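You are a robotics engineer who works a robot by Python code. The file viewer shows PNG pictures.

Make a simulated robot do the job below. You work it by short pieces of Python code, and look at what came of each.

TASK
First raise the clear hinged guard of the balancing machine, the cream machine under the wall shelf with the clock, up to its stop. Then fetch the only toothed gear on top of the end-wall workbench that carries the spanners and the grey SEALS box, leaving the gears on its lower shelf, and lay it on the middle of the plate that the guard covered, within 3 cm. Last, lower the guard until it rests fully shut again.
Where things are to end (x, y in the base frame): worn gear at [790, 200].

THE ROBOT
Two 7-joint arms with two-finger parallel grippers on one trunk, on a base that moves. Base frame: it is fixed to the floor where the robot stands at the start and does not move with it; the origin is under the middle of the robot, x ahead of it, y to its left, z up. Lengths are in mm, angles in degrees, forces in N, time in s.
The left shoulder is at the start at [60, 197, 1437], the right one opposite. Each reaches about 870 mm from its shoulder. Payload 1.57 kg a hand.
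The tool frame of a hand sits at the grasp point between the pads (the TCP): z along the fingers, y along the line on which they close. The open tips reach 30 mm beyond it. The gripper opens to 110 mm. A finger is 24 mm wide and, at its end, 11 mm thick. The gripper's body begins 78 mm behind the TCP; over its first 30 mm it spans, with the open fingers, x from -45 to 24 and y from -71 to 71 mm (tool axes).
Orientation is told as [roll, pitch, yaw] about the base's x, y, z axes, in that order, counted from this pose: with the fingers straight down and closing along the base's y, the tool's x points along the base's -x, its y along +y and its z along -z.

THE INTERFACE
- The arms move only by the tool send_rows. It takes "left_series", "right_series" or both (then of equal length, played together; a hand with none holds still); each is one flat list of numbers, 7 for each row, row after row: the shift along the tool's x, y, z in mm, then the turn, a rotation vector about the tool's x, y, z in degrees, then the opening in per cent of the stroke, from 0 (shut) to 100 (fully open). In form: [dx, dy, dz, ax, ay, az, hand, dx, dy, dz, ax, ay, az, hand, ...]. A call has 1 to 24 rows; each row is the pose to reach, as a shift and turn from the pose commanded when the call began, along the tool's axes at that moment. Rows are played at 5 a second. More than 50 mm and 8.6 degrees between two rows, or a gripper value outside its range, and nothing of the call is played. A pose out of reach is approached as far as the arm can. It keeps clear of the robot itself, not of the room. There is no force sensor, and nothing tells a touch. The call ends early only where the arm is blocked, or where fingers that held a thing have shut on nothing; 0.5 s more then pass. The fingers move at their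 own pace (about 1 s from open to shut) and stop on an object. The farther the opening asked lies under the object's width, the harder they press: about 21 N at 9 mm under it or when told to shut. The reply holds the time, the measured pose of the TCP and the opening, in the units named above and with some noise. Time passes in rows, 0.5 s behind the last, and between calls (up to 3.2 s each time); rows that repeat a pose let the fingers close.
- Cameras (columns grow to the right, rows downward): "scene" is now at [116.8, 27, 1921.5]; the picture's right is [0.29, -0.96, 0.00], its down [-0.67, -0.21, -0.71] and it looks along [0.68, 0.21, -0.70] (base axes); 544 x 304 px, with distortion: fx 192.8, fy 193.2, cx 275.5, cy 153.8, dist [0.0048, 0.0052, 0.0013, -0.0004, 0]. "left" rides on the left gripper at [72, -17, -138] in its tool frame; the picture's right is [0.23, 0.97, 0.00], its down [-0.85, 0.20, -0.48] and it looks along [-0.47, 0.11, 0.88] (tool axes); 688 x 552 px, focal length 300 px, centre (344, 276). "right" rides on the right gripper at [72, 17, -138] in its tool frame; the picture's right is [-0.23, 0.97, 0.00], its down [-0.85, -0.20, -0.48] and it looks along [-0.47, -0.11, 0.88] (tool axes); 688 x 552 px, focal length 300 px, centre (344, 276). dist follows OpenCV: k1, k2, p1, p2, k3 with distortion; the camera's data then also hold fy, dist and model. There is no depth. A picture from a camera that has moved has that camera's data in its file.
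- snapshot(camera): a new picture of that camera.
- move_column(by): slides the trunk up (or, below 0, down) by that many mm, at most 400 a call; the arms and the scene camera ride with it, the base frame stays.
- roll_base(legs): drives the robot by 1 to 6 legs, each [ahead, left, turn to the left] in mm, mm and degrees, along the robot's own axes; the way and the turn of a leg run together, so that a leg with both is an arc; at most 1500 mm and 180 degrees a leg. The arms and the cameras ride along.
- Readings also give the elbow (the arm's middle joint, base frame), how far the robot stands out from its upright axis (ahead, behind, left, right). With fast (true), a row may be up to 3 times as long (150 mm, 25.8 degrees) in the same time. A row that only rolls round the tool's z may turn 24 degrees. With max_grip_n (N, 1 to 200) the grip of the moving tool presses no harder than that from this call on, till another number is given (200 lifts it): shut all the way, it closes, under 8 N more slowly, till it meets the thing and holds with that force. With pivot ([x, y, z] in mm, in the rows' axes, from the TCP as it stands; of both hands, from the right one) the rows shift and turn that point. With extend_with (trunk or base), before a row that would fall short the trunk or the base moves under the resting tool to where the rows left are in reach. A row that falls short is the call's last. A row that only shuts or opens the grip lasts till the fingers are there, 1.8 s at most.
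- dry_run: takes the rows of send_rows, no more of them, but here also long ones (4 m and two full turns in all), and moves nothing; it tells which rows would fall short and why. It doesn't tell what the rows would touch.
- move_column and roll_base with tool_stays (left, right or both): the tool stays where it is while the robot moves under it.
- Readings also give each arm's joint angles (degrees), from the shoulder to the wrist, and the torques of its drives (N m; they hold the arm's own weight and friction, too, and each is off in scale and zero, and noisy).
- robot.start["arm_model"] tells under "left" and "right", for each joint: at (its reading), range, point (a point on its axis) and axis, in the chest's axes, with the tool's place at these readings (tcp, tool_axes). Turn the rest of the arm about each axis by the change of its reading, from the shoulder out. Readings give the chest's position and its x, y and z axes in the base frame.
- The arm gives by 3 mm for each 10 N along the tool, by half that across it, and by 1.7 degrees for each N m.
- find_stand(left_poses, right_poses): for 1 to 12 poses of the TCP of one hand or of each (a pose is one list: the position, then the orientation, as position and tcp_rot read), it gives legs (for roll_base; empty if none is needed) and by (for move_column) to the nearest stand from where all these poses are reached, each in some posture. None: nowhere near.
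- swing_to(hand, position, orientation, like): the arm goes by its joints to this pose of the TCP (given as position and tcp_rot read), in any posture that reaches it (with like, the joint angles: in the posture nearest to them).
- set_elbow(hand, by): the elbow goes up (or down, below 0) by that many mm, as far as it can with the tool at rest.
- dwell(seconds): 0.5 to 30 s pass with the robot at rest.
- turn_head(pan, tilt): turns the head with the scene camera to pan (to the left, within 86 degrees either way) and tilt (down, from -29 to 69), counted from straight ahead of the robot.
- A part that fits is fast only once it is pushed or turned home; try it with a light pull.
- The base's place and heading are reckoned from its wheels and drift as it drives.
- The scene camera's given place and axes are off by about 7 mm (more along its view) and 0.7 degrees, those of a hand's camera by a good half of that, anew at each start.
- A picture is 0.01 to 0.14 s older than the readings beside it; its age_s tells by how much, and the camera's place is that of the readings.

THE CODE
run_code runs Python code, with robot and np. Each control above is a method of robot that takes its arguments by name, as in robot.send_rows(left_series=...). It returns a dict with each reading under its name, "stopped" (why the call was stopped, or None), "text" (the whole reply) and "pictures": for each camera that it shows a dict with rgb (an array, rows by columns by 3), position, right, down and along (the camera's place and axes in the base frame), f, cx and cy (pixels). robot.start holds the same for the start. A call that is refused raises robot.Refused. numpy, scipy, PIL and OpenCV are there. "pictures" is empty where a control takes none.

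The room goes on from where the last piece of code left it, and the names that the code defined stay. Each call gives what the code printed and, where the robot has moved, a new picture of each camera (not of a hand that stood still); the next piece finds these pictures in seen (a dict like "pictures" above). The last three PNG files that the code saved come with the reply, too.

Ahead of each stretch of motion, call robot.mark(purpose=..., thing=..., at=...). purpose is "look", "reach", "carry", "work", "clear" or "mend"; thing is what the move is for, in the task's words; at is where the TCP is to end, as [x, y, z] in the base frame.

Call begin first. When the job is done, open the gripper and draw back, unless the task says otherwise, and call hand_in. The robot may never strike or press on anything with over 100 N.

Request:
begin()

```text
The code runs in /workdir/runs/start0.
t: 0.0
left_position: [423.1, 314.9, 1619.9]
left_tcp_rot: [0.0, 0.1, 0.1]
left_opening: 110.3
left_joint angles: [18.6, 11.6, 0.9, 60.1, -0.2, 108.3, -17.8]
left_joint torques: [-0.55, -9.23, 0.95, -5.87, -0.25, -0.02, -0.13]
left_elbow: [153.2, 228.4, 1734.6]
right_position: [369.6, -94.5, 1664.2]
right_tcp_rot: [0.0, 0.1, 0.0]
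right_opening: 109.9
right_joint angles: [-14.7, 4.2, 4.1, 60.7, -0.3, 115.1, 18.6]
right_joint torques: [0.09, -6.26, 0.04, -5.39, 0.0, 0.1, -0.02]
right_elbow: [118.4, -176.2, 1743.8]
trunk travel left (down, up): [-932.0, 58.0]
robot x, y, heading: [-1.8, -0.9, 0.1]
stands out: [470.0, 322.0, 386.0, 302.0]
chest position: [1.6, -0.1, 1436.0]
chest axes: [[1.0, 0.0, -0.0016], [0.0, 1.0, -0.0007], [0.0016, 0.0007, 1.0]]
head pan, tilt: [17.1, 44.5]
at 0 s; pictures: scene, right, left
```

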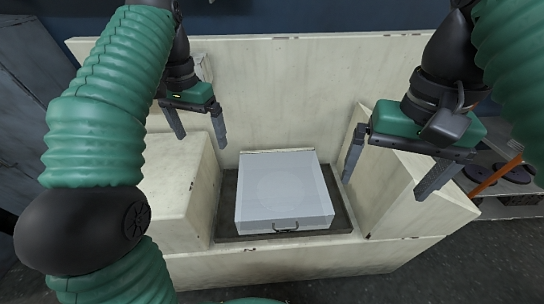

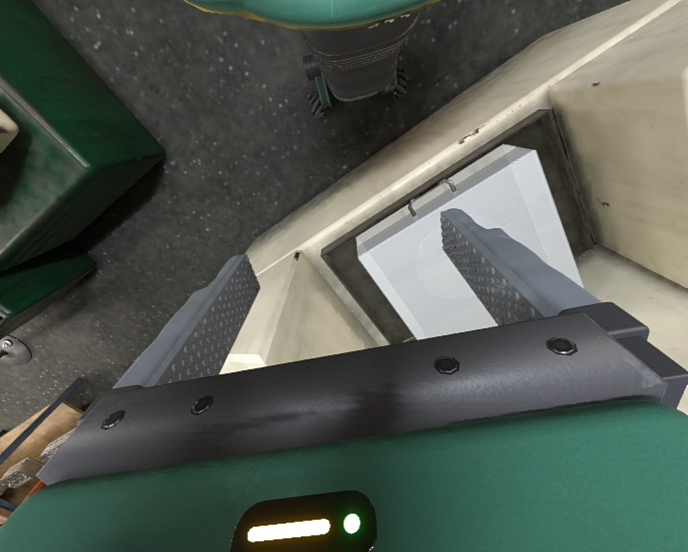

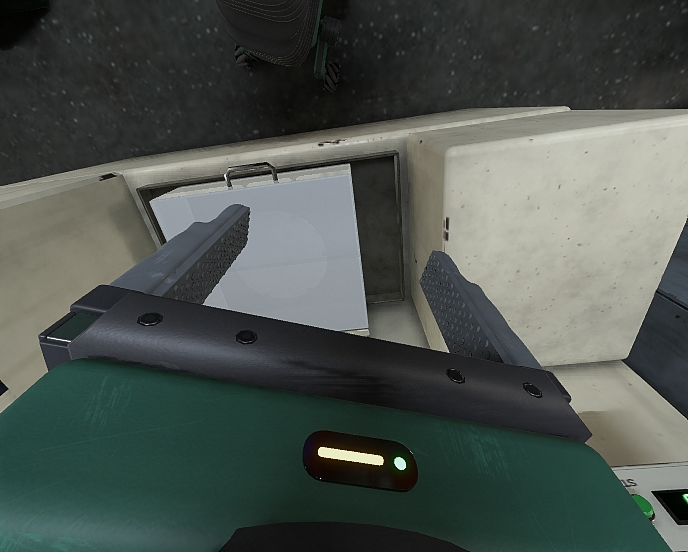

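```python
import numpy as np, cv2
from PIL import Image
st=robot.start
print(st.keys())
for k,v in st.items():
    if k not in('pictures','text'): print(k,v)
for c,p in st['pictures'].items():
    print(c,{k:(v if k!='rgb' else v.shape) for k,v in p.items()})
def up(p,name,box=None,s=3):
    a=p['rgb'] if isinstance(p,dict) else p
    if box: a=a[box[1]:box[3],box[0]:box[2]]
    Image.fromarray(cv2.resize(np.ascontiguousarray(a),None,fx=s,fy=s,interpolation=cv2.INTER_CUBIC)).save(name)
up(st['pictures']['scene'],'a.png',s=3)
```

```text
dict_keys(['stopped', 'text', 't', 'left_position', 'left_tcp_rot', 'left_opening', 'left_joint angles', 'left_joint torques', 'left_elbow', 'right_position', 'right_tcp_rot', 'right_opening', 'right_joint angles', 'right_joint torques', 'right_elbow', 'trunk travel left (down, up)', 'robot x, y, heading', 'stands out', 'chest position', 'chest axes', 'head pan, tilt', 'pictures', 'arm_model'])
stopped None
t 0.0
left_position [423.1, 314.9, 1619.9]
left_tcp_rot [0.0, 0.1, 0.1]
left_opening 110.3
left_joint angles [18.6, 11.6, 0.9, 60.1, -0.2, 108.3, -17.8]
left_joint torques [-0.55, -9.23, 0.95, -5.87, -0.25, -0.02, -0.13]
left_elbow [153.2, 228.4, 1734.6]
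right_position [369.6, -94.5, 1664.2]
right_tcp_rot [0.0, 0.1, 0.0]
right_opening 109.9
right_joint angles [-14.7, 4.2, 4.1, 60.7, -0.3, 115.1, 18.6]
right_joint torques [0.09, -6.26, 0.04, -5.39, 0.0, 0.1, -0.02]
right_elbow [118.4, -176.2, 1743.8]
trunk travel left (down, up) [-932.0, 58.0]
robot x, y, heading [-1.8, -0.9, 0.1]
stands out [470.0, 322.0, 386.0, 302.0]
chest position [1.6, -0.1, 1436.0]
chest axes [[1.0, 0.0, -0.0016], [0.0, 1.0, -0.0007], [0.0016, 0.0007, 1.0]]
head pan, tilt [17.1, 44.5]
arm_model {'left': {'at': [18.59, 11.57, 0.88, 60.05, -0.17, 108.34, -17.78], 'range': [[-129.0, 129.0], [-18.0, 155.0], [-147.0, 147.0], [2.0, 147.0], [-164.0, 164.0], [-115.0, 115.0], [-172.0, 172.0]], 'point': [[57.8, 196.3, -98.8], [57.7, 196.2, 1.2], [75.3, 202.1, 92.5], [149.4, 226.5, 298.5], [228.1, 251.8, 363.6], [418.1, 312.8, 430.2], [418.2, 312.8, 360.2]], 'axis': [[-0.0016, -0.0007, 1.0], [-0.3188, 0.9478, 0.0001], [-0.1886, -0.0633, -0.98], [-0.3045, 0.9525, -0.0029], [-0.9031, -0.2897, -0.3169], [-0.3054, 0.9522, -0.0001], [-0.0023, -0.0006, 1.0]], 'slides': [False, False, False, False, False, False, False], 'tcp': [418.6, 312.9, 187.2], 'tool_axes': [[-1.0, -0.0001, -0.0023], [-0.0001, 1.0, 0.0006], [0.0023, 0.0006, -1.0]]}, 'right': {'at': [-14.68, 4.2, 4.08, 60.7, -0.34, 115.07, 18.61], 'range': [[-129.0, 129.0], [-18.0, 155.0], [-147.0, 147.0], [2.0, 147.0], [-164.0, 164.0], [-115.0, 115.0], [-172.0, 172.0]], 'point': [[57.8, -198.1, -99.1], [57.7, -198.2, 0.9], [64.1, -196.5, 93.9], [112.7, -181.2, 308.2], [183.4, -157.6, 382.5], [363.8, -96.9, 472.1], [363.9, -96.9, 402.1]], 'axis': [[0.0016, 0.0007, -1.0], [-0.2535, 0.9673, 0.0002], [0.0693, 0.0179, 0.9974], [-0.3215, 0.9469, 0.0053], [0.8575, 0.2887, 0.4258], [-0.3191, 0.9477, -0.0001], [0.0023, 0.0007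, -1.0]], 'slides': [False, False, False, False, False, False, False], 'tcp': [364.3, -96.7, 229.1], 'tool_axes': [[-1.0, 0.0, -0.0023], [0.0, 1.0, 0.0007], [0.0023, 0.0007, -1.0]]}}
scene {'position': array([ 116.8,   27. , 1921.5]), 'right': array([ 2.935e-01, -9.559e-01,  2.000e-04]), 'down': array([-0.6711, -0.2062, -0.7121]), 'along': array([ 0.6808,  0.2089, -0.7021]), 'f': 192.8, 'cx': 275.5, 'cy': 153.8, 'fy': 193.2, 'dist': array([ 0.0048,  0.0052,  0.0013, -0.0004,  0.    ]), 'model': 'radial', 'age_s': 0.028, 'rgb': (304, 544, 3)}
right {'position': array([ 299.2,  -77.8, 1801.9]), 'right': array([2.279e-01, 9.737e-01, 9.000e-04]), 'down': array([ 0.8553, -0.2006,  0.4778]), 'along': array([ 0.4655, -0.108 , -0.8785]), 'f': 300.0, 'cx': 344.0, 'cy': 276.0, 'age_s': 0.024, 'rgb': (552, 688, 3)}
left {'position': array([ 352.7,  296.6, 1759.1]), 'right': array([-2.274e-01,  9.738e-01,  6.000e-04]), 'down': array([0.8557, 0.1996, 0.4775]), 'along': array([ 0.4648,  0.1091, -0.8787]), 'f': 300.0, 'cx': 344.0, 'cy': 276.0, 'age_s': 0.029, 'rgb': (552, 688, 3)}
at 0 s; pictures: a.png
```

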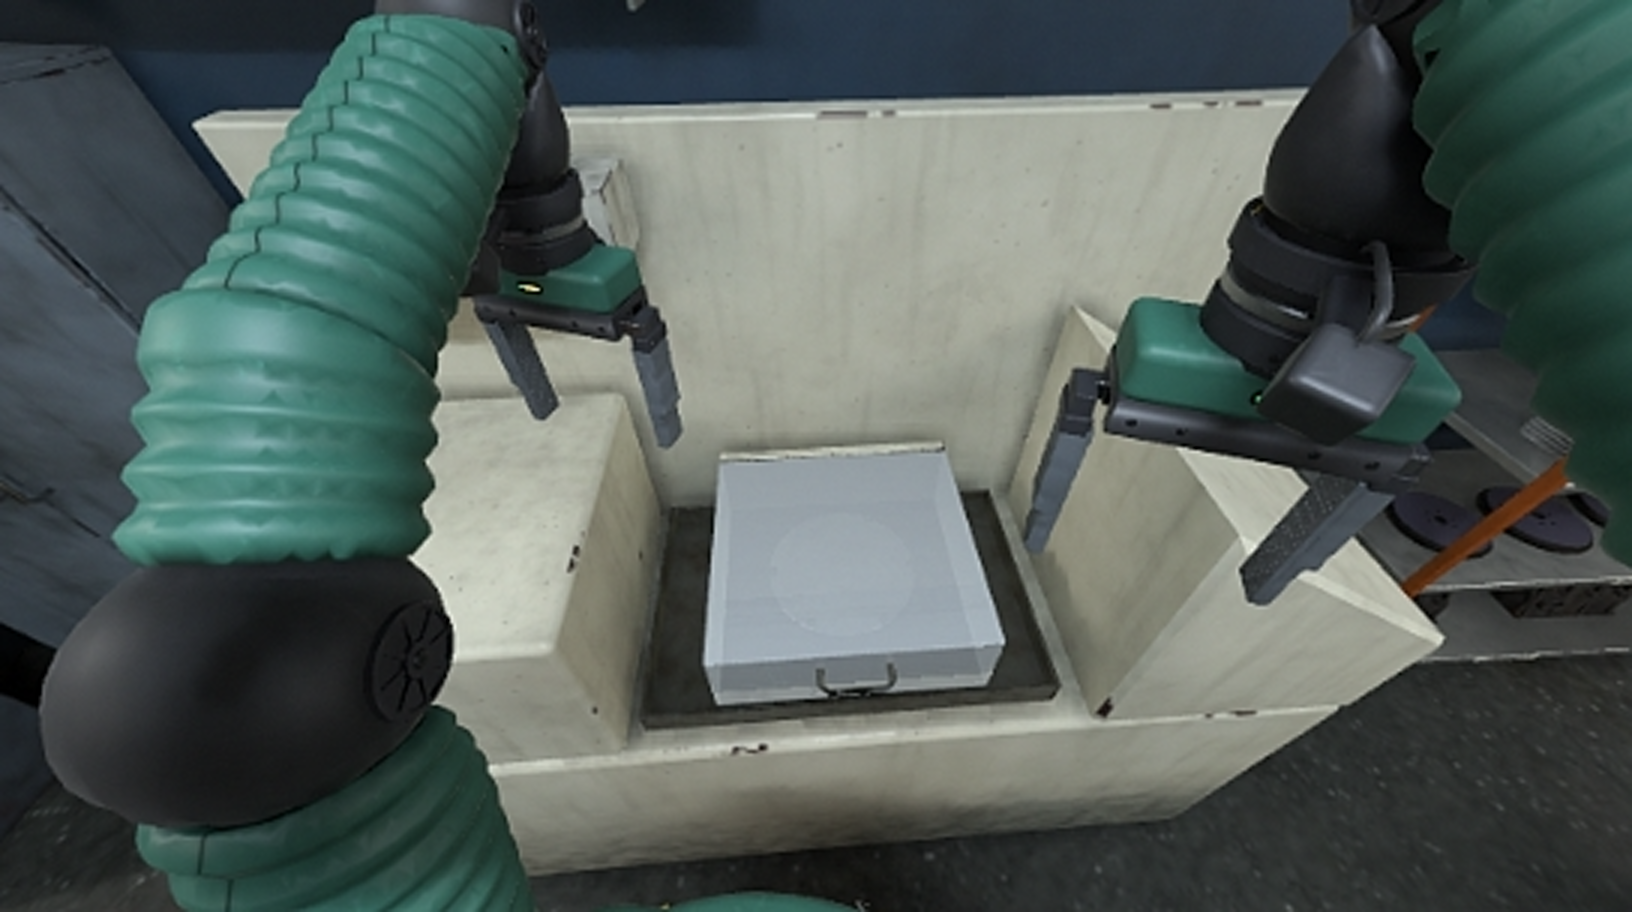

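```python
P0=st['pictures']
from PIL import ImageDraw
def crop(p,name,box,s=6,grid=10):
    a=p['rgb'] if isinstance(p,dict) else p
    a=a[box[1]:box[3],box[0]:box[2]]
    im=Image.fromarray(cv2.resize(np.ascontiguousarray(a),None,fx=s,fy=s,interpolation=cv2.INTER_CUBIC))
    d=ImageDraw.Draw(im)
    for x in range((box[0]//grid+1)*grid,box[2],grid):
        X=(x-box[0]+.5)*s; d.line([X,0,X,8],fill=(255,255,0)); d.text((X+2,8),str(x),fill=(255,255,0))
    for y in range((box[1]//grid+1)*grid,box[3],grid):
        Y=(y-box[1]+.5)*s; d.line([0,Y,8,Y],fill=(255,255,0)); d.text((10,Y-4),str(y),fill=(255,255,0))
    im.save(name); return im
crop(P0['scene'],'a.png',(205,135,365,250),s=8)
crop(P0['left'],'b.png',(125,135,425,350),s=5,grid=20)
crop(P0['right'],'c.png',(310,95,610,350),s=5,grid=20)
```

```text
at 0 s; pictures: a.png, b.png, c.png
```

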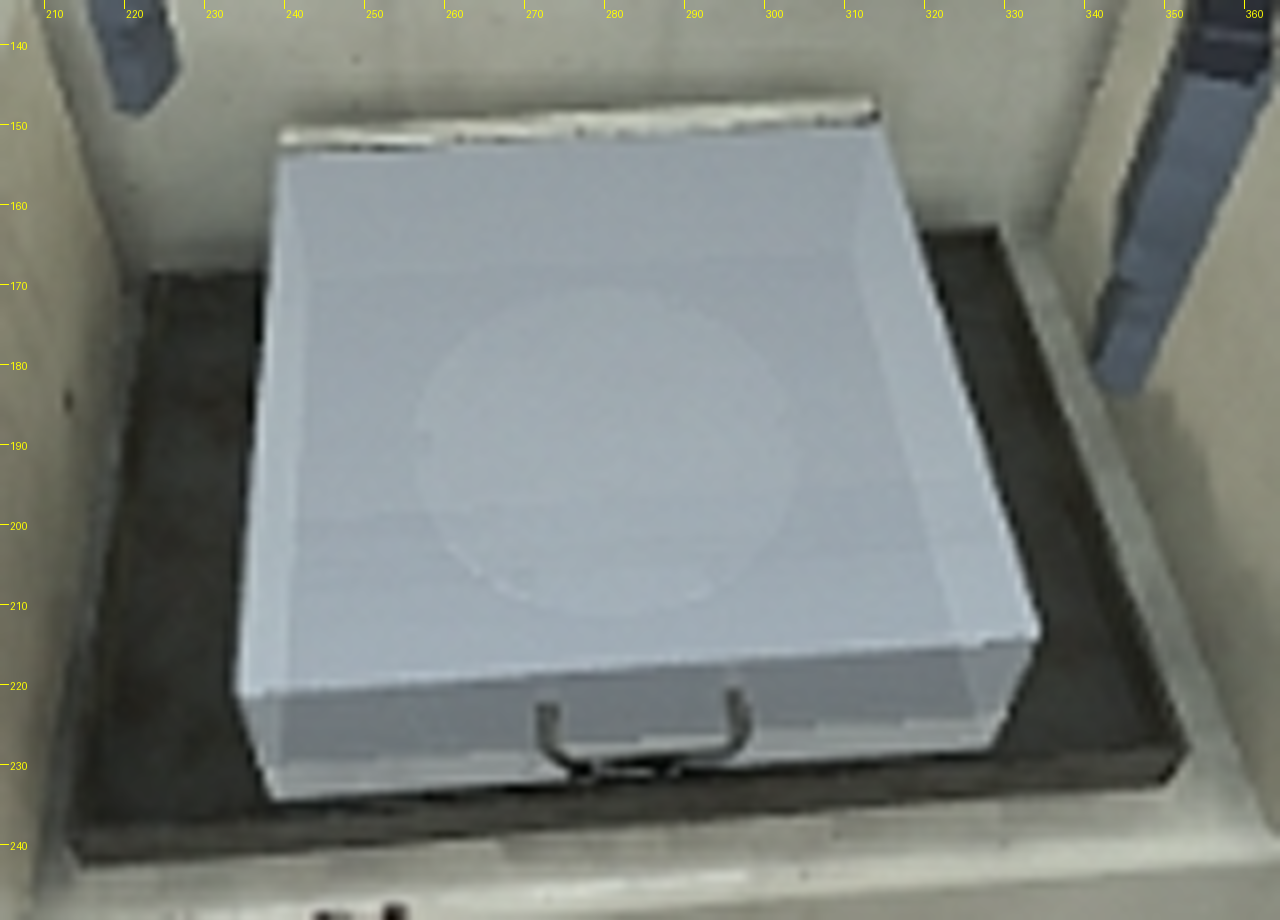

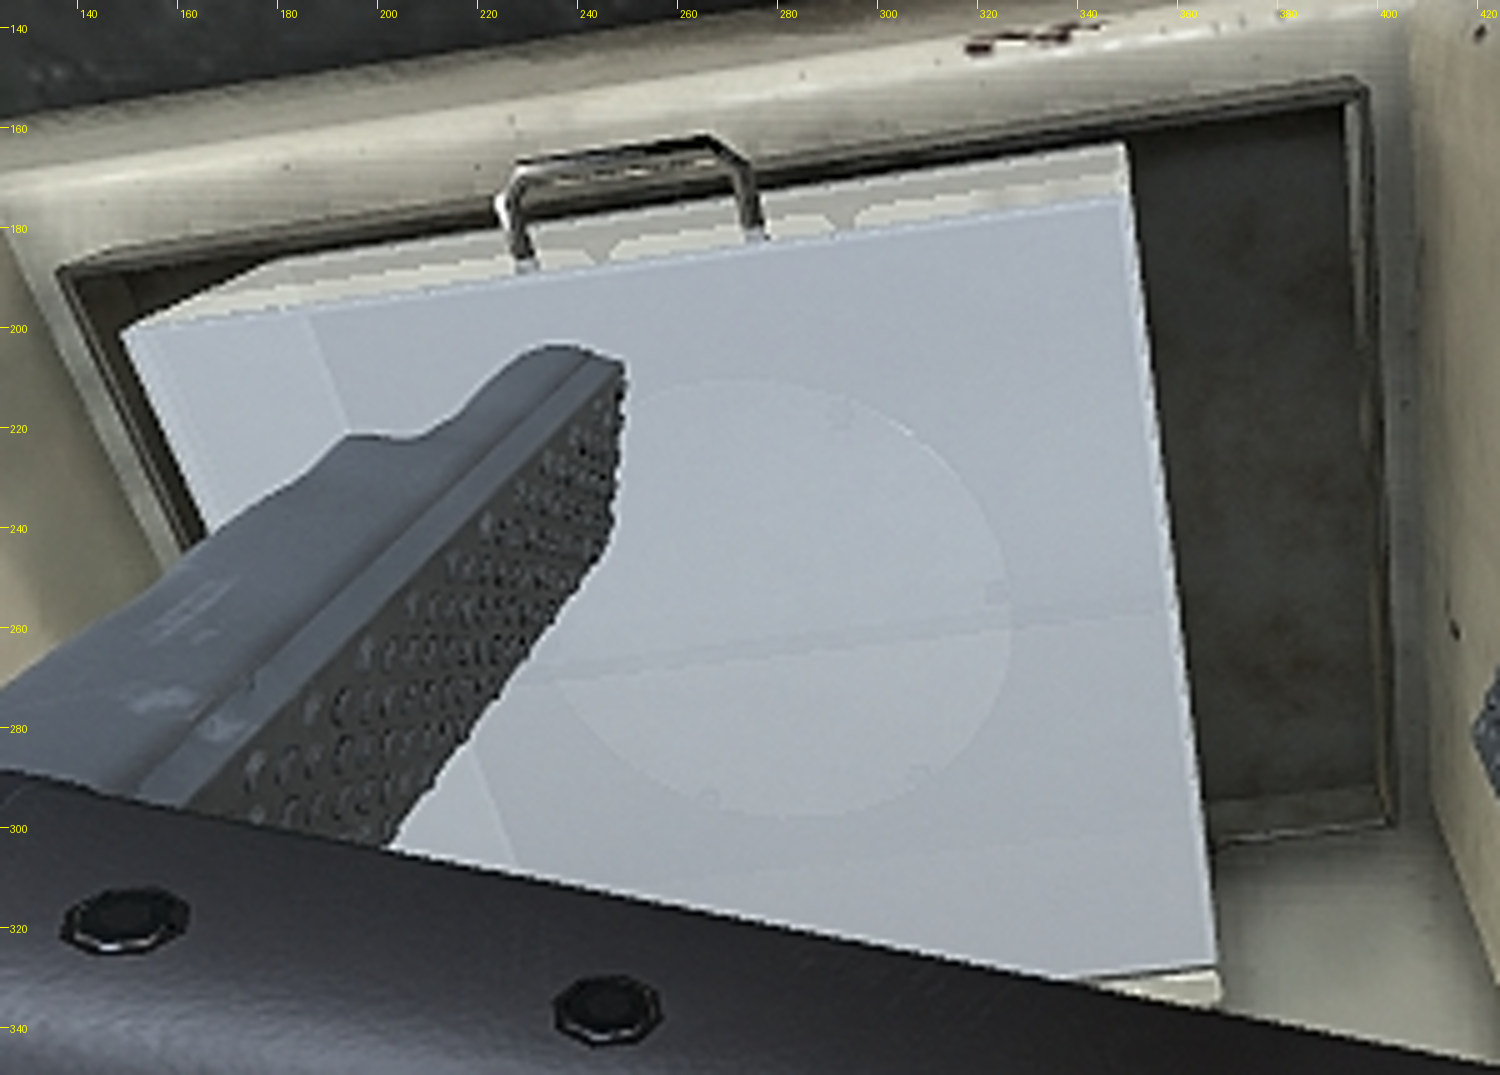

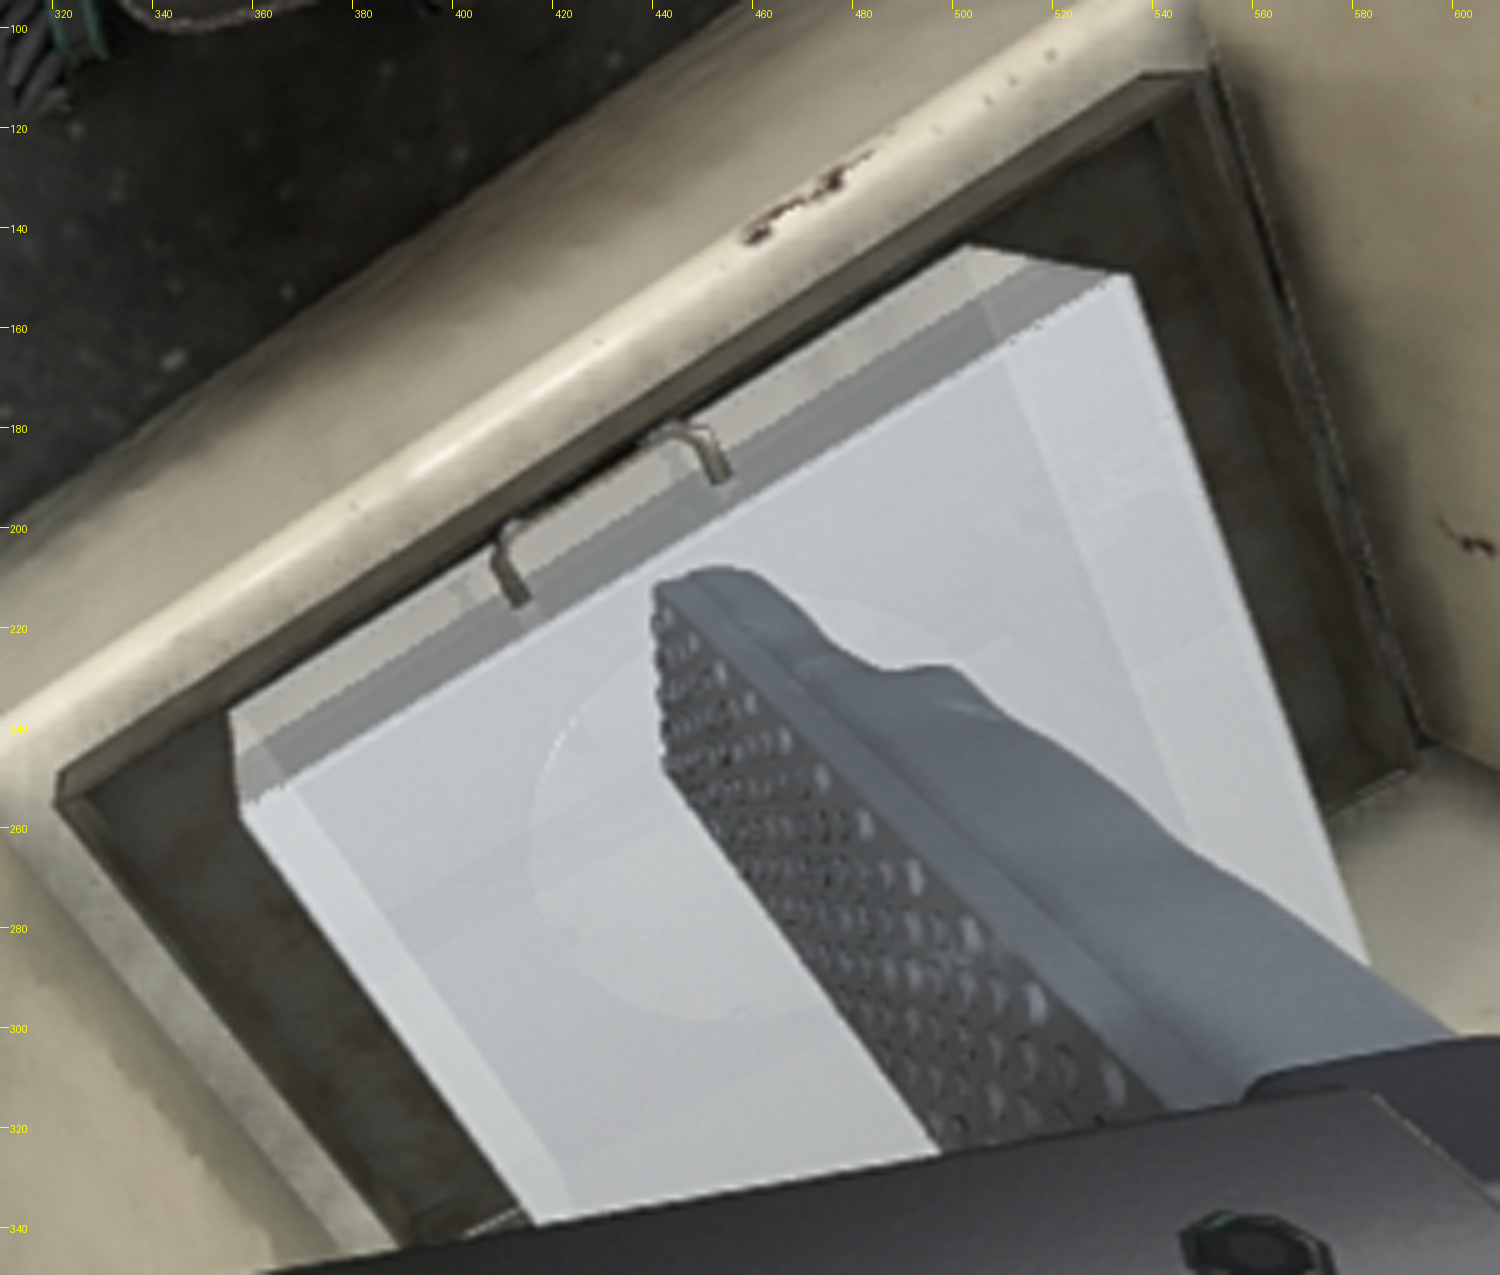

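```python
def ray(p,uv):
    u,v=uv
    f=p['f'];fy=p.get('fy',f)
    if 'dist' in p and p['dist'] is not None:
        K=np.array([[f,0,p['cx']],[0,fy,p['cy']],[0,0,1.]])
        x,y=cv2.undistortPoints(np.array([[[u,v]]],float),K,np.array(p['dist'],float))[0,0]
    else: x=(u-p['cx'])/f;y=(v-p['cy'])/fy
    d=x*np.array(p['right'])+y*np.array(p['down'])+np.array(p['along'])
    return np.array(p['position'],float),d/np.linalg.norm(d)
def proj(p,X):
    X=np.array(X,float)-p['position']
    c=np.array([X@p['right'],X@p['down'],X@p['along']])
    f=p['f'];fy=p.get('fy',f)
    if 'dist' in p and p['dist'] is not None:
        K=np.array([[f,0,p['cx']],[0,fy,p['cy']],[0,0,1.]])
        return cv2.projectPoints(c[None],np.zeros(3),np.zeros(3),K,np.array(p['dist'],float))[0][0,0]
    return np.array([f*c[0]/c[2]+p['cx'],fy*c[1]/c[2]+p['cy']])
def tri(obs):
    A=np.zeros((3,3));b=np.zeros(3);rs=[ray(p,uv) for p,uv in obs]
    for o,d in rs:
        M=np.eye(3)-np.outer(d,d);A+=M;b+=M@o
    X=np.linalg.solve(A,b)
    return X,[round(float(np.linalg.norm(np.cross(X-o,d))),1) for o,d in rs]
def onz(p,uv,z):
    o,d=ray(p,uv);return o+d*(z-o[2])/d[2]
def cp(box,s): return lambda X,Y:(box[0]+X/s-.5,box[1]+Y/s-.5)
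cs=cp((205,135),8);cl=cp((125,135),5);cr=cp((310,95),5)
S,L,R_=P0['scene'],P0['left'],P0['right']
np.set_printoptions(precision=1,suppress=True,linewidth=150)
pts={
'tFL':[(S,cs(236,695)),(L,cl(1130,198)),(R_,cr(1131,273))],
'tFR':[(S,cs(1041,636)),(L,cl(120,330)),(R_,cr(240,812))],
'tBL':[(S,cs(280,156)),(L,cl(1216,962))],
'bFL':[(S,cs(272,801)),(L,cl(1125,143)),(R_,cr(970,244))],
'bFR':[(S,cs(992,747)),(L,cl(280,260)),(R_,cr(229,712))],
'hL':[(S,cs(547,708)),(L,cl(757,235)),(R_,cr(722,479))],
'hR':[(S,cs(733,692)),(L,cl(526,264)),(R_,cr(521,603))],
'barL':[(S,cs(582,771)),(L,cl(706,148)),(R_,cr(668,430))],
'barR':[(S,cs(708,759)),(L,cl(525,174)),(R_,cr(515,528))],
'trFL':[(S,cs(68,832)),(L,cl(1368,90)),(R_,cr(1205,72))],
'trFR':[(S,cs(1188,745)),(L,cl(57,272)),(R_,cr(54,805))],
'trBL':[(S,cs(146,272)),(L,cl(1395,825)),(R_,cr(1417,765))],
'hingeBL':[(S,cs(280,130)),(L,cl(1222,1003))],
'chip':[(S,cs(394,912)),(L,cl(978,48)),(R_,cr(757,236))],
}
G={}
for k,o in pts.items():
    G[k],e=tri(o);print(k,G[k],e, tri(o[1:])[0] if len(o)>2 else '')
for z in (900,950,1000): print(z,onz(S,cs(607,450),z),onz(L,cl(770,598),z))
```

```text
tFL [ 469.9  339.8 1049.7] [1.6, 1.9, 3.0] [ 470.2  338.7 1051.1]
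tFR [ 643.8 -115.8 1048.7] [4.9, 7.9, 6.1] [ 645.6 -120.  1039.8]
tBL [ 838.6  475.6 1107.6] [2.0, 2.0] 
bFL [469.5 338.7 896.3] [2.2, 3.8, 3.6] [469.6 338.6 892.6]
bFR [ 645.9 -116.2  890.1] [5.8, 9.3, 6.9] [ 648.2 -121.2  876.7]
hL [538.5 167.4 996.8] [2.8, 2.9, 3.4] [539.1 166.1 993.5]
hR [580.   57.1 999.4] [4.6, 4.8, 5.0] [581.2  54.4 992.2]
barL [ 504.1  137.9 1001.9] [1.3, 4.7, 3.5] [ 503.9  138.3 1000.6]
barR [ 533.8   58.9 1006.9] [7.2, 4.1, 7.3] [ 535.8   54.8 1001.8]
trFL [413.2 459.5 893. ] [1.7, 2.9, 2.6] [413.1 460.1 889.5]
trFR [ 684.3 -243.1  889.7] [7.7, 11.8, 7.0] [ 687.6 -250.9  871.6]
trBL [849.1 622.6 910.5] [10.4, 6.3, 7.0] [851.7 619.8 904.6]
hingeBL [ 862.6  485.8 1110.2] [1.5, 1.5] 
chip [448.8 248.3 827. ] [3.7, 4.8, 4.9] [449.  247.4 820.2]
900 [799.3 204.1 900. ] [777.7 185.6 900. ]
950 [765.9 195.5 950. ] [752.9 192.  950. ]
1000 [ 732.5  186.8 1000. ] [ 728.2  198.5 1000. ]
at 0 s; pictures: none, as the robot has not moved
```

```python
from scipy.optimize import least_squares
from scipy.spatial.transform import Rotation as Rot
def corr(p,e):
    q=dict(p);A=np.array([p['right'],p['down'],p['along']],float).T
    U,_,Vt=np.linalg.svd(A);A=U@Vt
    q['position']=np.array(p['position'],float)+A@e[:3]
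    B=A@Rot.from_rotvec(np.radians(e[3:])).as_matrix()
    q['right'],q['down'],q['along']=B.T
    return q
names=['yaw','uf','vc','w','d','zt','zb','zh','hw','hu','bw','tuf','tub','tw','tz','bd','bz']
x0=[20.9,560,-94,245,480,1050,892,1000,59,45,42,550,1060,376,892,25,1055]
def model(x):
    m=dict(zip(names,x));a=np.radians(m['yaw']);U=np.array([np.cos(a),np.sin(a),0]);V=np.array([-np.sin(a),np.cos(a),0]);Z=np.array([0,0,1.])
    W=lambda u,v,z:U*u+V*(v+m['vc'])+Z*z
    uf,w,d=m['uf'],m['w'],m['d']
    return dict(tFL=W(uf,w,m['zt']),tFR=W(uf,-w,m['zt']),tBL=W(uf+d,w,m['zt']),tBR=W(uf+d,-w,m['zt']),bFL=W(uf,w,m['zb']),bFR=W(uf,-w,m['zb']),
      hL=W(uf,m['hw'],m['zh']),hR=W(uf,-m['hw'],m['zh']),barL=W(uf-m['hu'],m['bw'],m['zh']),barR=W(uf-m['hu'],-m['bw'],m['zh']),
      trFL=W(m['tuf'],m['tw'],m['tz']),trFR=W(m['tuf'],-m['tw'],m['tz']),trBL=W(m['tub'],m['tw'],m['tz']),trBR=W(m['tub'],-m['tw'],m['tz']),
      hingeBL=W(uf+d+m['bd'],w,m['bz']),hingeBR=W(uf+d+m['bd'],-w,m['bz']))
pts['tBR']=[(S,cs(880,124))];pts['trBR']=[(S,cs(997,227))];pts['hingeBR']=[(S,cs(874,98))]
cn={id(S):0,id(L):1,id(R_):2}
sig=np.array([[5,5,8,.5,.5,.5],[3,3,4,.3,.3,.3],[3,3,4,.3,.3,.3]])
def res(x):
    M=model(x[:17]);E=x[17:35].reshape(3,6);M['chip']=x[35:38]
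    C=[corr(p,e) for p,e in zip((S,L,R_),E)]
    r=[]
    for k,o in pts.items():
        for p,uv in o: r+=list((proj(C[cn[id(p)]],M[k])-uv)/(1.5 if k.startswith('bar') else .5))
    return np.r_[r,(E/sig).ravel()]
sol=least_squares(res,np.r_[x0,np.zeros(18),G['chip']],loss='soft_l1')
cov=np.linalg.inv(sol.jac.T@sol.jac)
for n,v,s in zip(names,sol.x,np.sqrt(np.diag(cov))):print(n,round(v,1),round(s,1))
np.set_printoptions(precision=2)
print(sol.x[17:35].reshape(3,6));print(sol.fun)
print(model(sol.x[:17]))
```

```text
yaw 20.9 0.3
uf 562.5 6.5
vc -99.9 4.0
w 246.7 4.1
d 451.2 8.2
zt 1040.2 14.9
zb 881.5 17.6
zh 992.6 15.4
hw 59.6 1.2
hu 40.4 2.0
bw 44.6 2.1
tuf 553.2 6.9
tub 1037.8 15.3
tw 381.7 6.9
tz 877.6 19.0
bd 30.4 8.2
bz 1041.7 17.5
[[ 1.65 -3.5   2.39 -0.51  0.41  0.29]
 [ 0.82  0.41 -5.4  -0.37 -0.1  -0.48]
 [-0.49 -1.52  5.96  0.14 -0.11  0.03]]
[-0.31 -0.87 -0.25 -0.34 -1.1   0.04  0.34 -0.48  0.44  0.89 -0.12  0.63 -0.51  0.24  0.57  0.25 -0.42 -0.01  0.19  0.53 -0.29 -0.13  0.01 -0.07
 -0.46 -0.09  0.47 -0.64  0.05 -0.78 -0.16 -2.29  0.68  0.03  0.62 -0.19  0.12 -1.47  0.63 -0.02 -0.49 -0.34  0.13  0.1  -0.45  0.01  1.11 -0.25
  0.68 -0.1  -0.41 -0.18 -0.79  0.36 -0.33  0.91 -0.18  0.31 -0.32  0.87 -0.87  0.12 -0.07 -0.41  0.98  0.85  0.64 -0.14  0.24  0.37 -0.04 -0.18
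  0.02  0.01  0.56 -0.07 -0.    0.36  0.03 -0.54  0.43  0.35 -0.29  0.21  0.    0.2   0.33 -0.7   0.3  -1.01  0.81  0.57  0.27  0.14 -1.35 -1.23
 -0.33 -1.6  -0.16 -0.51  1.49  0.47 -0.37  0.09]
{'tFL': array([ 473.05,  337.93, 1040.2 ]), 'tFR': array([ 649.19, -122.85, 1040.2 ]), 'tBL': array([ 894.48,  499.03, 1040.2 ]), 'tBR': array([1070.63,   38.25, 1040.2 ]), 'bFL': array([473.05, 337.93, 881.46]), 'bFR': array([ 649.19, -122.85,  881.46]), 'hL': array([539.84, 163.2 , 992.59]), 'hR': array([582.4 ,  51.88, 992.59]), 'barL': array([507.43, 134.81, 992.59]), 'barR': array([539.32,  51.41, 992.59]), 'trFL': array([416.13, 460.74, 877.6 ]), 'trFR': array([ 688.72, -252.31,  877.6 ]), 'trBL': array([868.74, 633.76, 877.6 ]), 'trBR': array([1141.32,  -79.29,  877.6 ]), 'hingeBL': array([ 922.89,  509.89, 1041.73]), 'hingeBR': array([1099.04,   49.11, 1041.73])}
at 0 s; pictures: none, as the robot has not moved
```

```python
np.set_printoptions(precision=1)
E0=sol.x[17:35].reshape(3,6).copy();EC={'scene':E0[0],'left':E0[1],'right':E0[2]}
Sc,Lc,Rc=[corr(p,e) for p,e in zip((S,L,R_),E0)]
yaw0=20.92;a=np.radians(yaw0);U=np.array([np.cos(a),np.sin(a),0]);V=np.array([-np.sin(a),np.cos(a),0]);Z=np.array([0,0,1.])
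def uvz(X): return np.array([X@U,X@V,X[2]])
def onpl(p,uv,n,c):
    o,d=ray(p,uv);return o+d*(c-o@n)/(d@n)
print('chip',uvz(sol.x[35:38]))
c3=cp((0,0),3)
print('floor edge',[uvz(onz(Sc,c3(*q),0)) for q in [(530,873),(850,843),(1175,817)]])
print('floor edge L',[uvz(onz(Lc,q,0)) for q in [(0,186),(200,146),(420,114),(475,106)]])
print('floor edge R',[uvz(onz(Rc,q,0)) for q in [(255,236),(400,135),(540,37)]])
print('left block top FR',uvz(tri([(Sc,c3(553,652)),(Lc,(448,146))])[0]), uvz(tri([(Sc,c3(573,558)),(Lc,(446,229))])[0]))
print('right chip',uvz(tri([(Sc,c3(1103,709)),(Lc,(107,177)),(Rc,(297,256))])[0]))
print('back panel base',uvz(onz(Sc,c3(1010,482),850)),uvz(onz(Sc,c3(662,500),850)))
for uu in (1050,1100): print('panel top',uvz(onpl(Sc,c3(850,115),U,uu)),uvz(onpl(Sc,c3(195,123),U,uu)),'lblock back',uvz(onpl(Sc,c3(622,393),U,uu)),'rblock',uvz(onpl(Sc,c3(1075,305),U,uu)))
print('wheels',onz(Rc,(316,116),70),onz(Rc,(402,97),70),onz(Lc,(330,91),70),onz(Lc,(245,67),70))
AM=st['arm_model']
def fk(side,q,allp=False):
    m=AM[side];R=np.eye(3);t=np.zeros(3);ps=[];ax=[]
    for i in range(7):
        p=np.array(m['point'][i]);a_=np.array(m['axis'][i]);a_=a_/np.linalg.norm(a_)
        ps.append(R@p+t);ax.append(R@a_)
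        Ri=Rot.from_rotvec(a_*np.radians(q[i]-m['at'][i])).as_matrix()
        t=t+R@(p-Ri@p);R=R@Ri
    T=R@np.array(m['tcp'])+t;A=R@np.array(m['tool_axes']).T
    return (T,A,np.array(ps),np.array(ax)) if allp else (T,A)
for s in ('left','right'):
    T,A,ps,ax=fk(s,np.zeros(7),True);print(s,T,A,ps,ax,sep='\n')
up(L,'a.png',s=2);up(R_,'b.png',s=2)
```

```text
chip [509.2  67.5 814.3]
floor edge [array([518.3, 765.9,   0. ]), array([ 517.8, -114.4,    0. ]), array([  513.8, -1063.6,     0. ])]
floor edge L [array([  555.4, -1882.4,     0. ]), array([ 498.9, -653.9,    0. ]), array([498.5, 531.1,   0. ]), array([498.4, 809.6,   0. ])]
floor edge R [array([  499.6, -1032.4,     0. ]), array([506.6,  13. ,   0. ]), array([509.9, 770. ,  -0. ])]
left block top FR [ 509.1  314.7 1210.4] [ 655.4  317.9 1215.9]
right chip [ 510.6 -548.   873.9]
back panel base [1086.2 -556.2  850. ] [1090.5  315.3  850. ]
panel top [1050.  -120.7 1687.7] [1050.   748.  1687.5] lblock back [1050.   315.5 1213.5] rblock [1050.  -549.2 1369.4]
panel top [1100.  -126.3 1675.1] [1100.   789.4 1674.9] lblock back [1100.   333.5 1175.3] rblock [1100.  -577.8 1339.6]
wheels [ 277.4 -220.2   70. ] [295.  216.4  70. ] [288.3 204.   70. ] [ 287.6 -201.8   70. ]
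left
[ 56.5 195.6 864.2]
[[ 1.  0. -0.]
 [-0.  1. -0.]
 [ 0.  0.  1.]]
[[ 57.8 196.3 -98.8]
 [ 57.7 196.2   1.2]
 [ 57.6 196.1  94.4]
 [ 92.7 196.  311.8]
 [ 57.  195.9 410.8]
 [ 56.8 195.8 621.2]
 [ 56.7 195.8 691.2]]
[[-0. -0.  1.]
 [-0.  1.  0.]
 [ 0.  0. -1.]
 [-0.  1.  0.]
 [ 0.  0. -1.]
 [-0.  1.  0.]
 [ 0.  0. -1.]]
right
[  56.4 -198.7  864. ]
[[ 1. -0. -0.]
 [ 0.  1. -0.]
 [ 0.  0.  1.]]
[[  57.8 -198.1  -99.1]
 [  57.7 -198.2    0.9]
 [  57.5 -198.2   94.1]
 [  92.7 -198.4  311.6]
 [  57.  -198.4  410.6]
 [  56.7 -198.6  621. ]
 [  56.7 -198.7  691. ]]
[[ 0.  0. -1.]
 [-0.  1.  0.]
 [-0. -0.  1.]
 [-0.  1.  0.]
 [-0. -0.  1.]
 [-0.  1.  0.]
 [-0. -0.  1.]]
at 0 s; pictures: a.png, b.png
```

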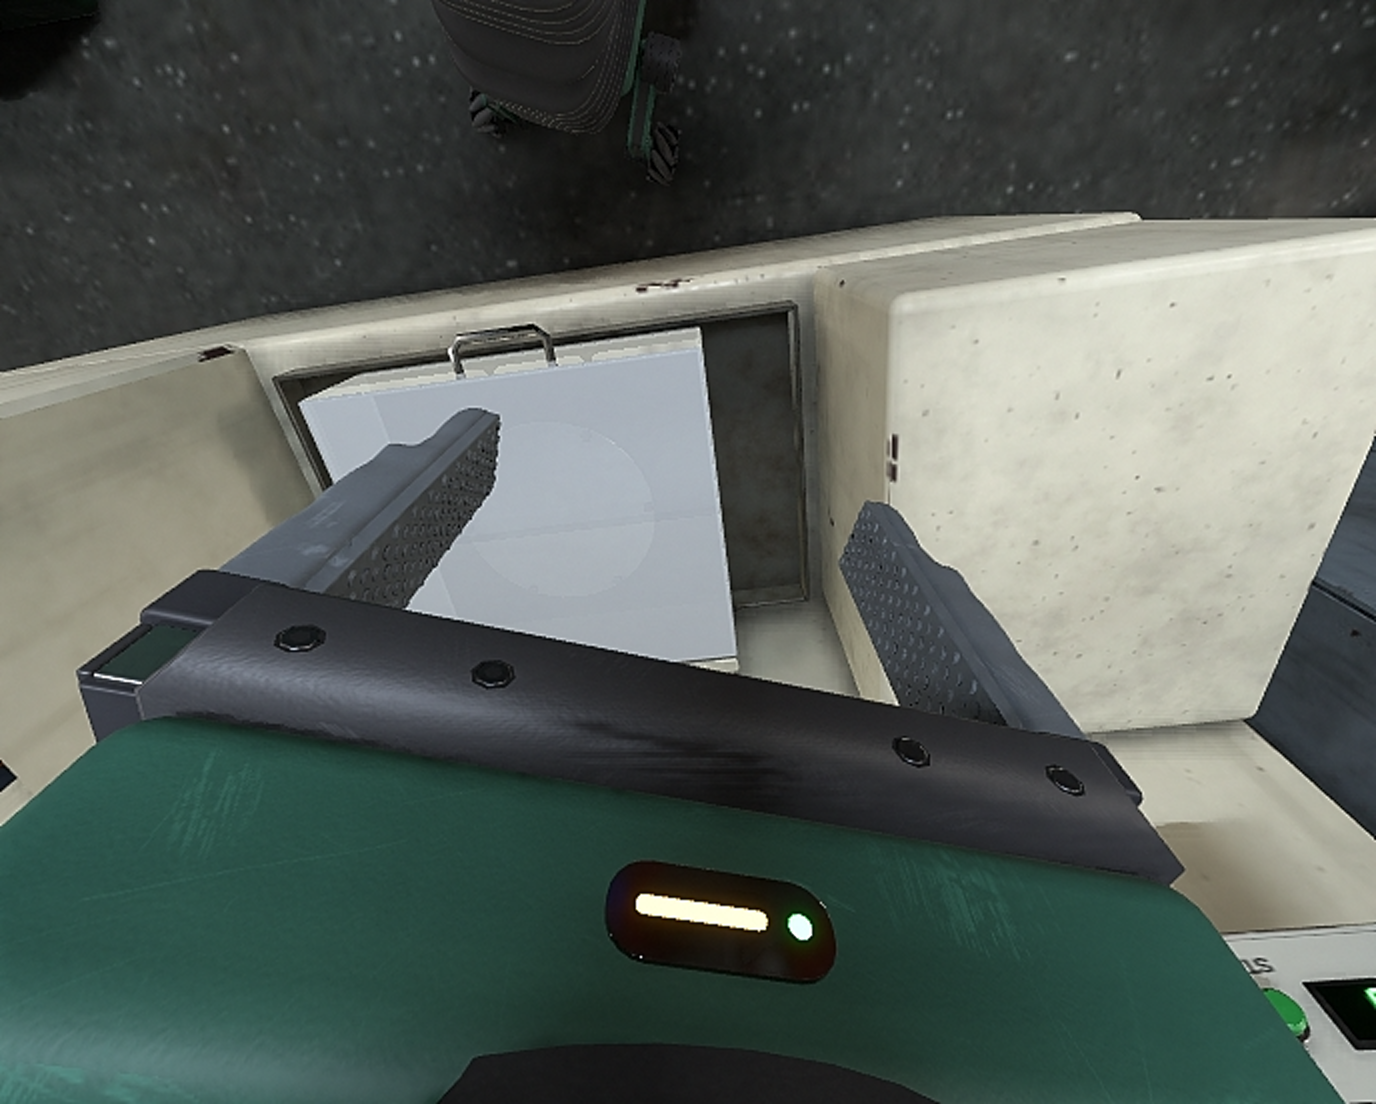

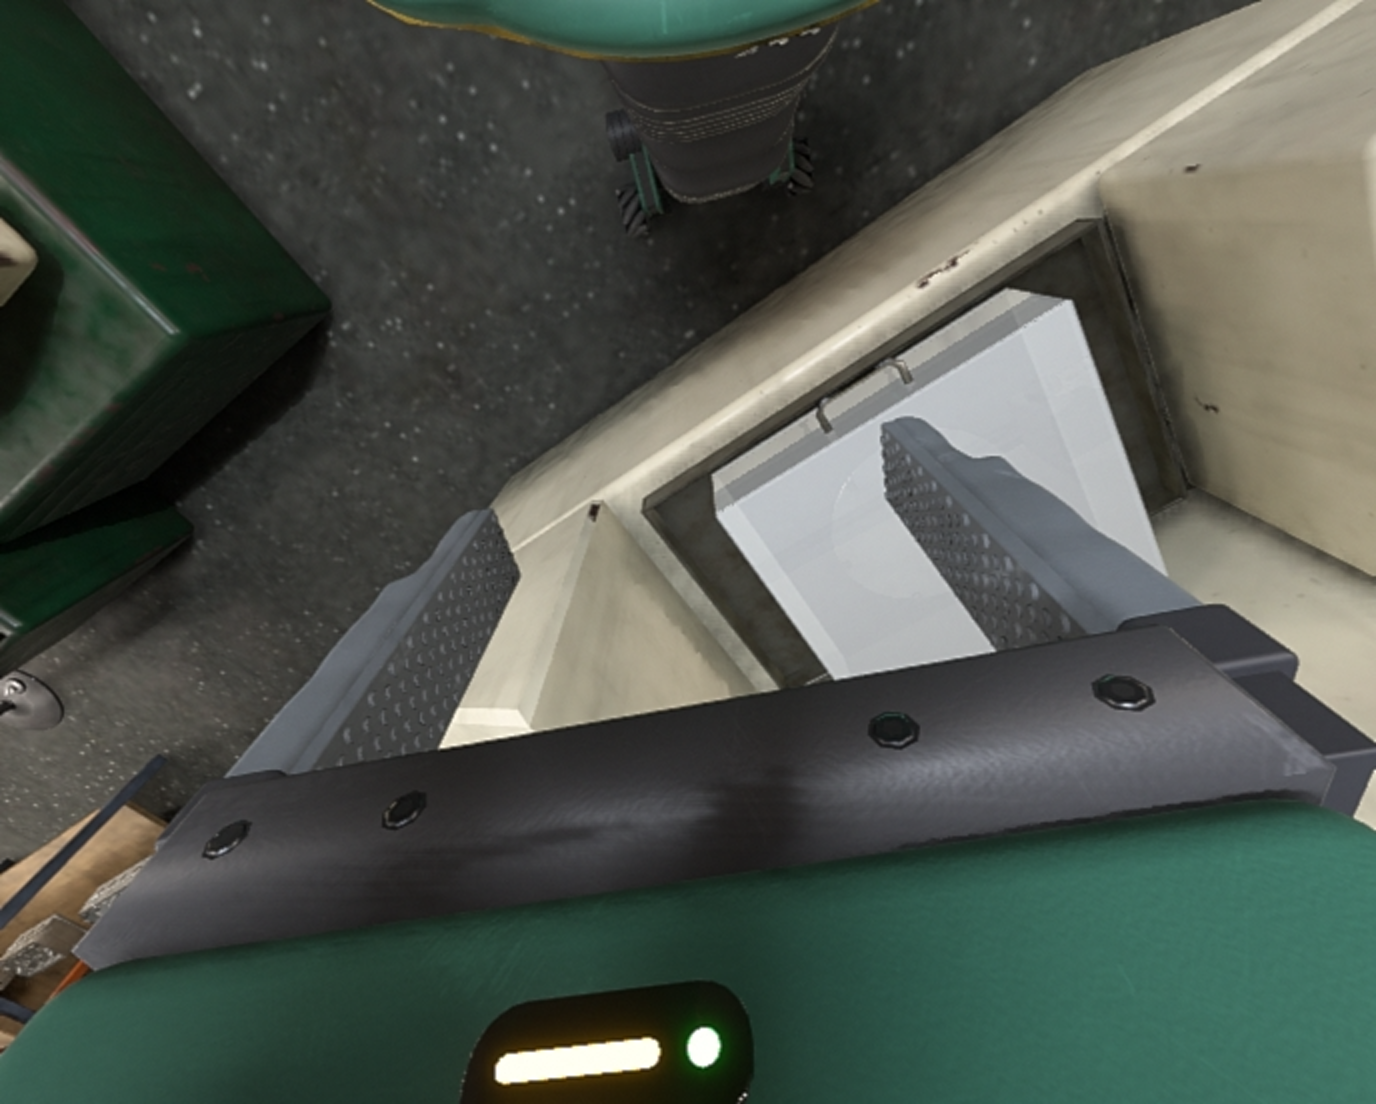

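```python
robot.mark(purpose='look',thing='end-wall workbench and the aisle',at=st['left_position'])
r=robot.turn_head(pan=-72,tilt=18)
H1=robot.snapshot(camera='scene')['pictures']['scene']
print(r['text']);up(H1,'a.png',s=3)
```

```text
t: 2.0
left_position: [422.8, 315.0, 1619.9]
left_tcp_rot: [-0.1, 0.1, 0.1]
left_opening: 110.3
left_joint angles: [18.6, 11.6, 0.9, 60.0, -0.1, 108.4, -17.8]
left_joint torques: [-0.43, -9.38, 0.72, -6.03, -0.18, 0.01, -0.15]
left_elbow: [153.2, 228.4, 1734.6]
right_position: [369.7, -95.0, 1664.0]
right_tcp_rot: [-0.1, 0.1, 0.0]
right_opening: 109.9
right_joint angles: [-14.6, 4.2, 4.0, 60.7, -0.4, 115.1, 18.5]
right_joint torques: [-0.05, -6.2, 0.13, -5.34, 0.02, 0.11, -0.03]
right_elbow: [118.4, -176.2, 1743.8]
trunk travel left (down, up): [-932.0, 58.0]
robot x, y, heading: [-1.8, -0.9, 0.1]
stands out: [470.0, 322.0, 386.0, 302.0]
chest position: [1.6, -0.2, 1436.0]
chest axes: [[1.0, 0.0, -0.0016], [0.0, 1.0, -0.0006], [0.0016, 0.0006, 1.0]]
head pan, tilt: [-72.0, 18.0]
at 2 s; pictures: scene, a.png
```

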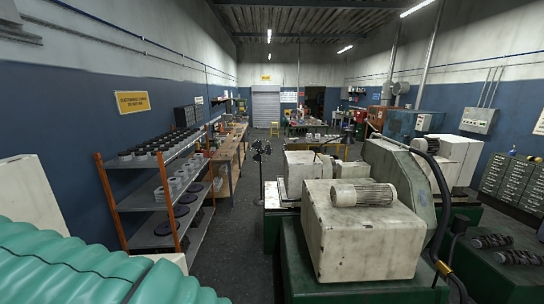

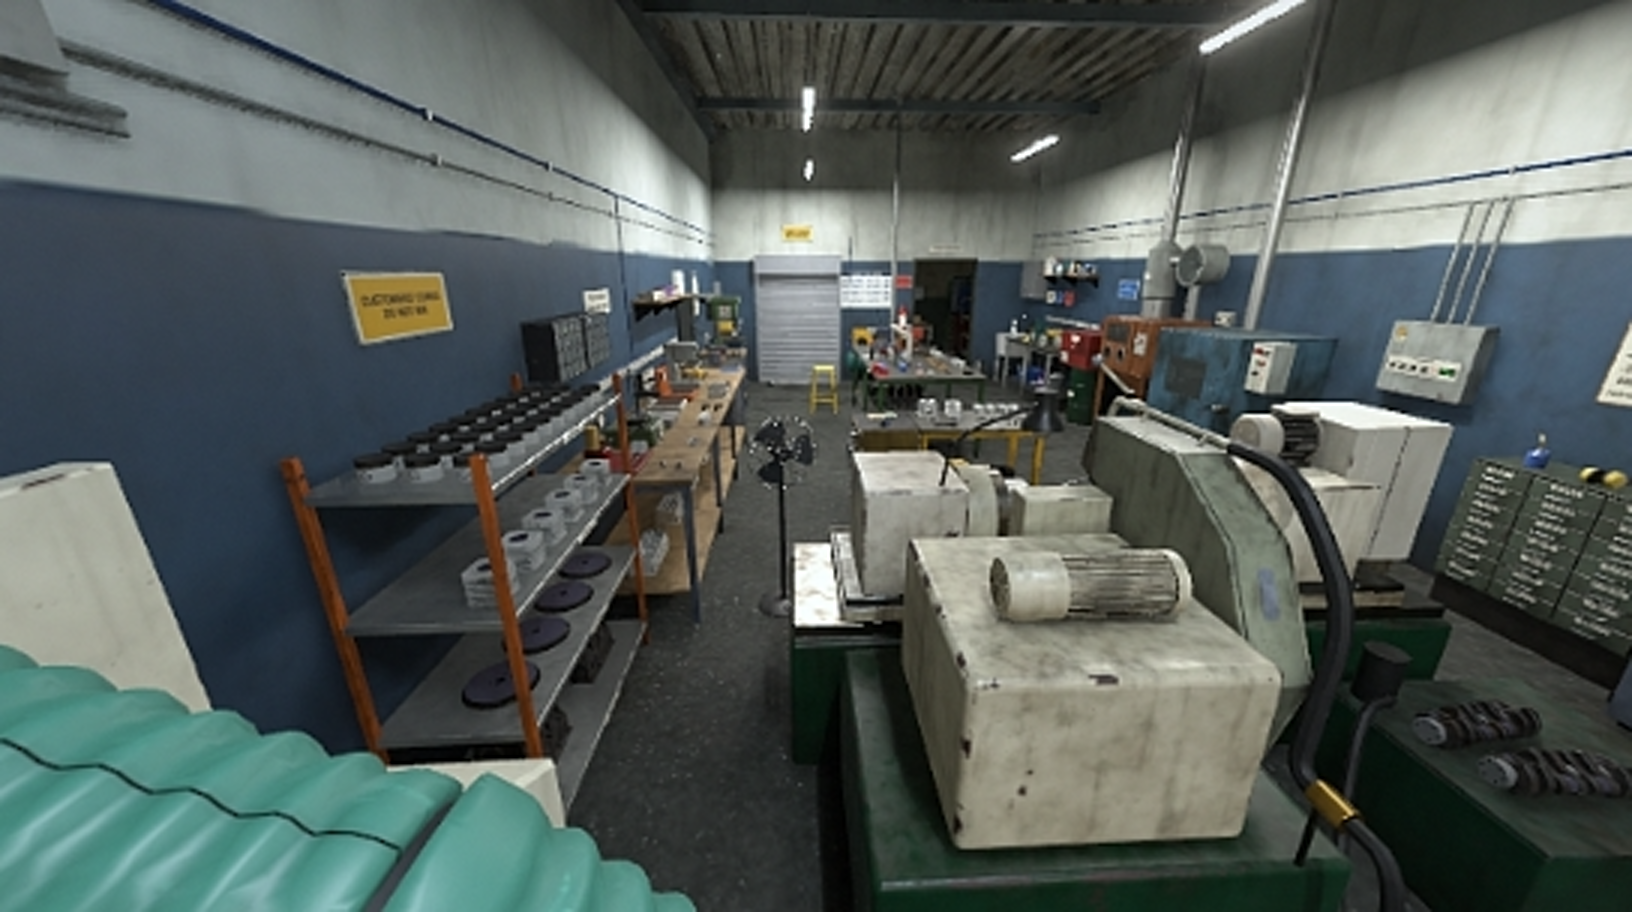

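```python
r=robot.turn_head(pan=86,tilt=22)
H2=robot.snapshot(camera='scene')['pictures']['scene']
up(H2,'a.png',s=3)
```

```text
at 5 s; pictures: scene, a.png
```

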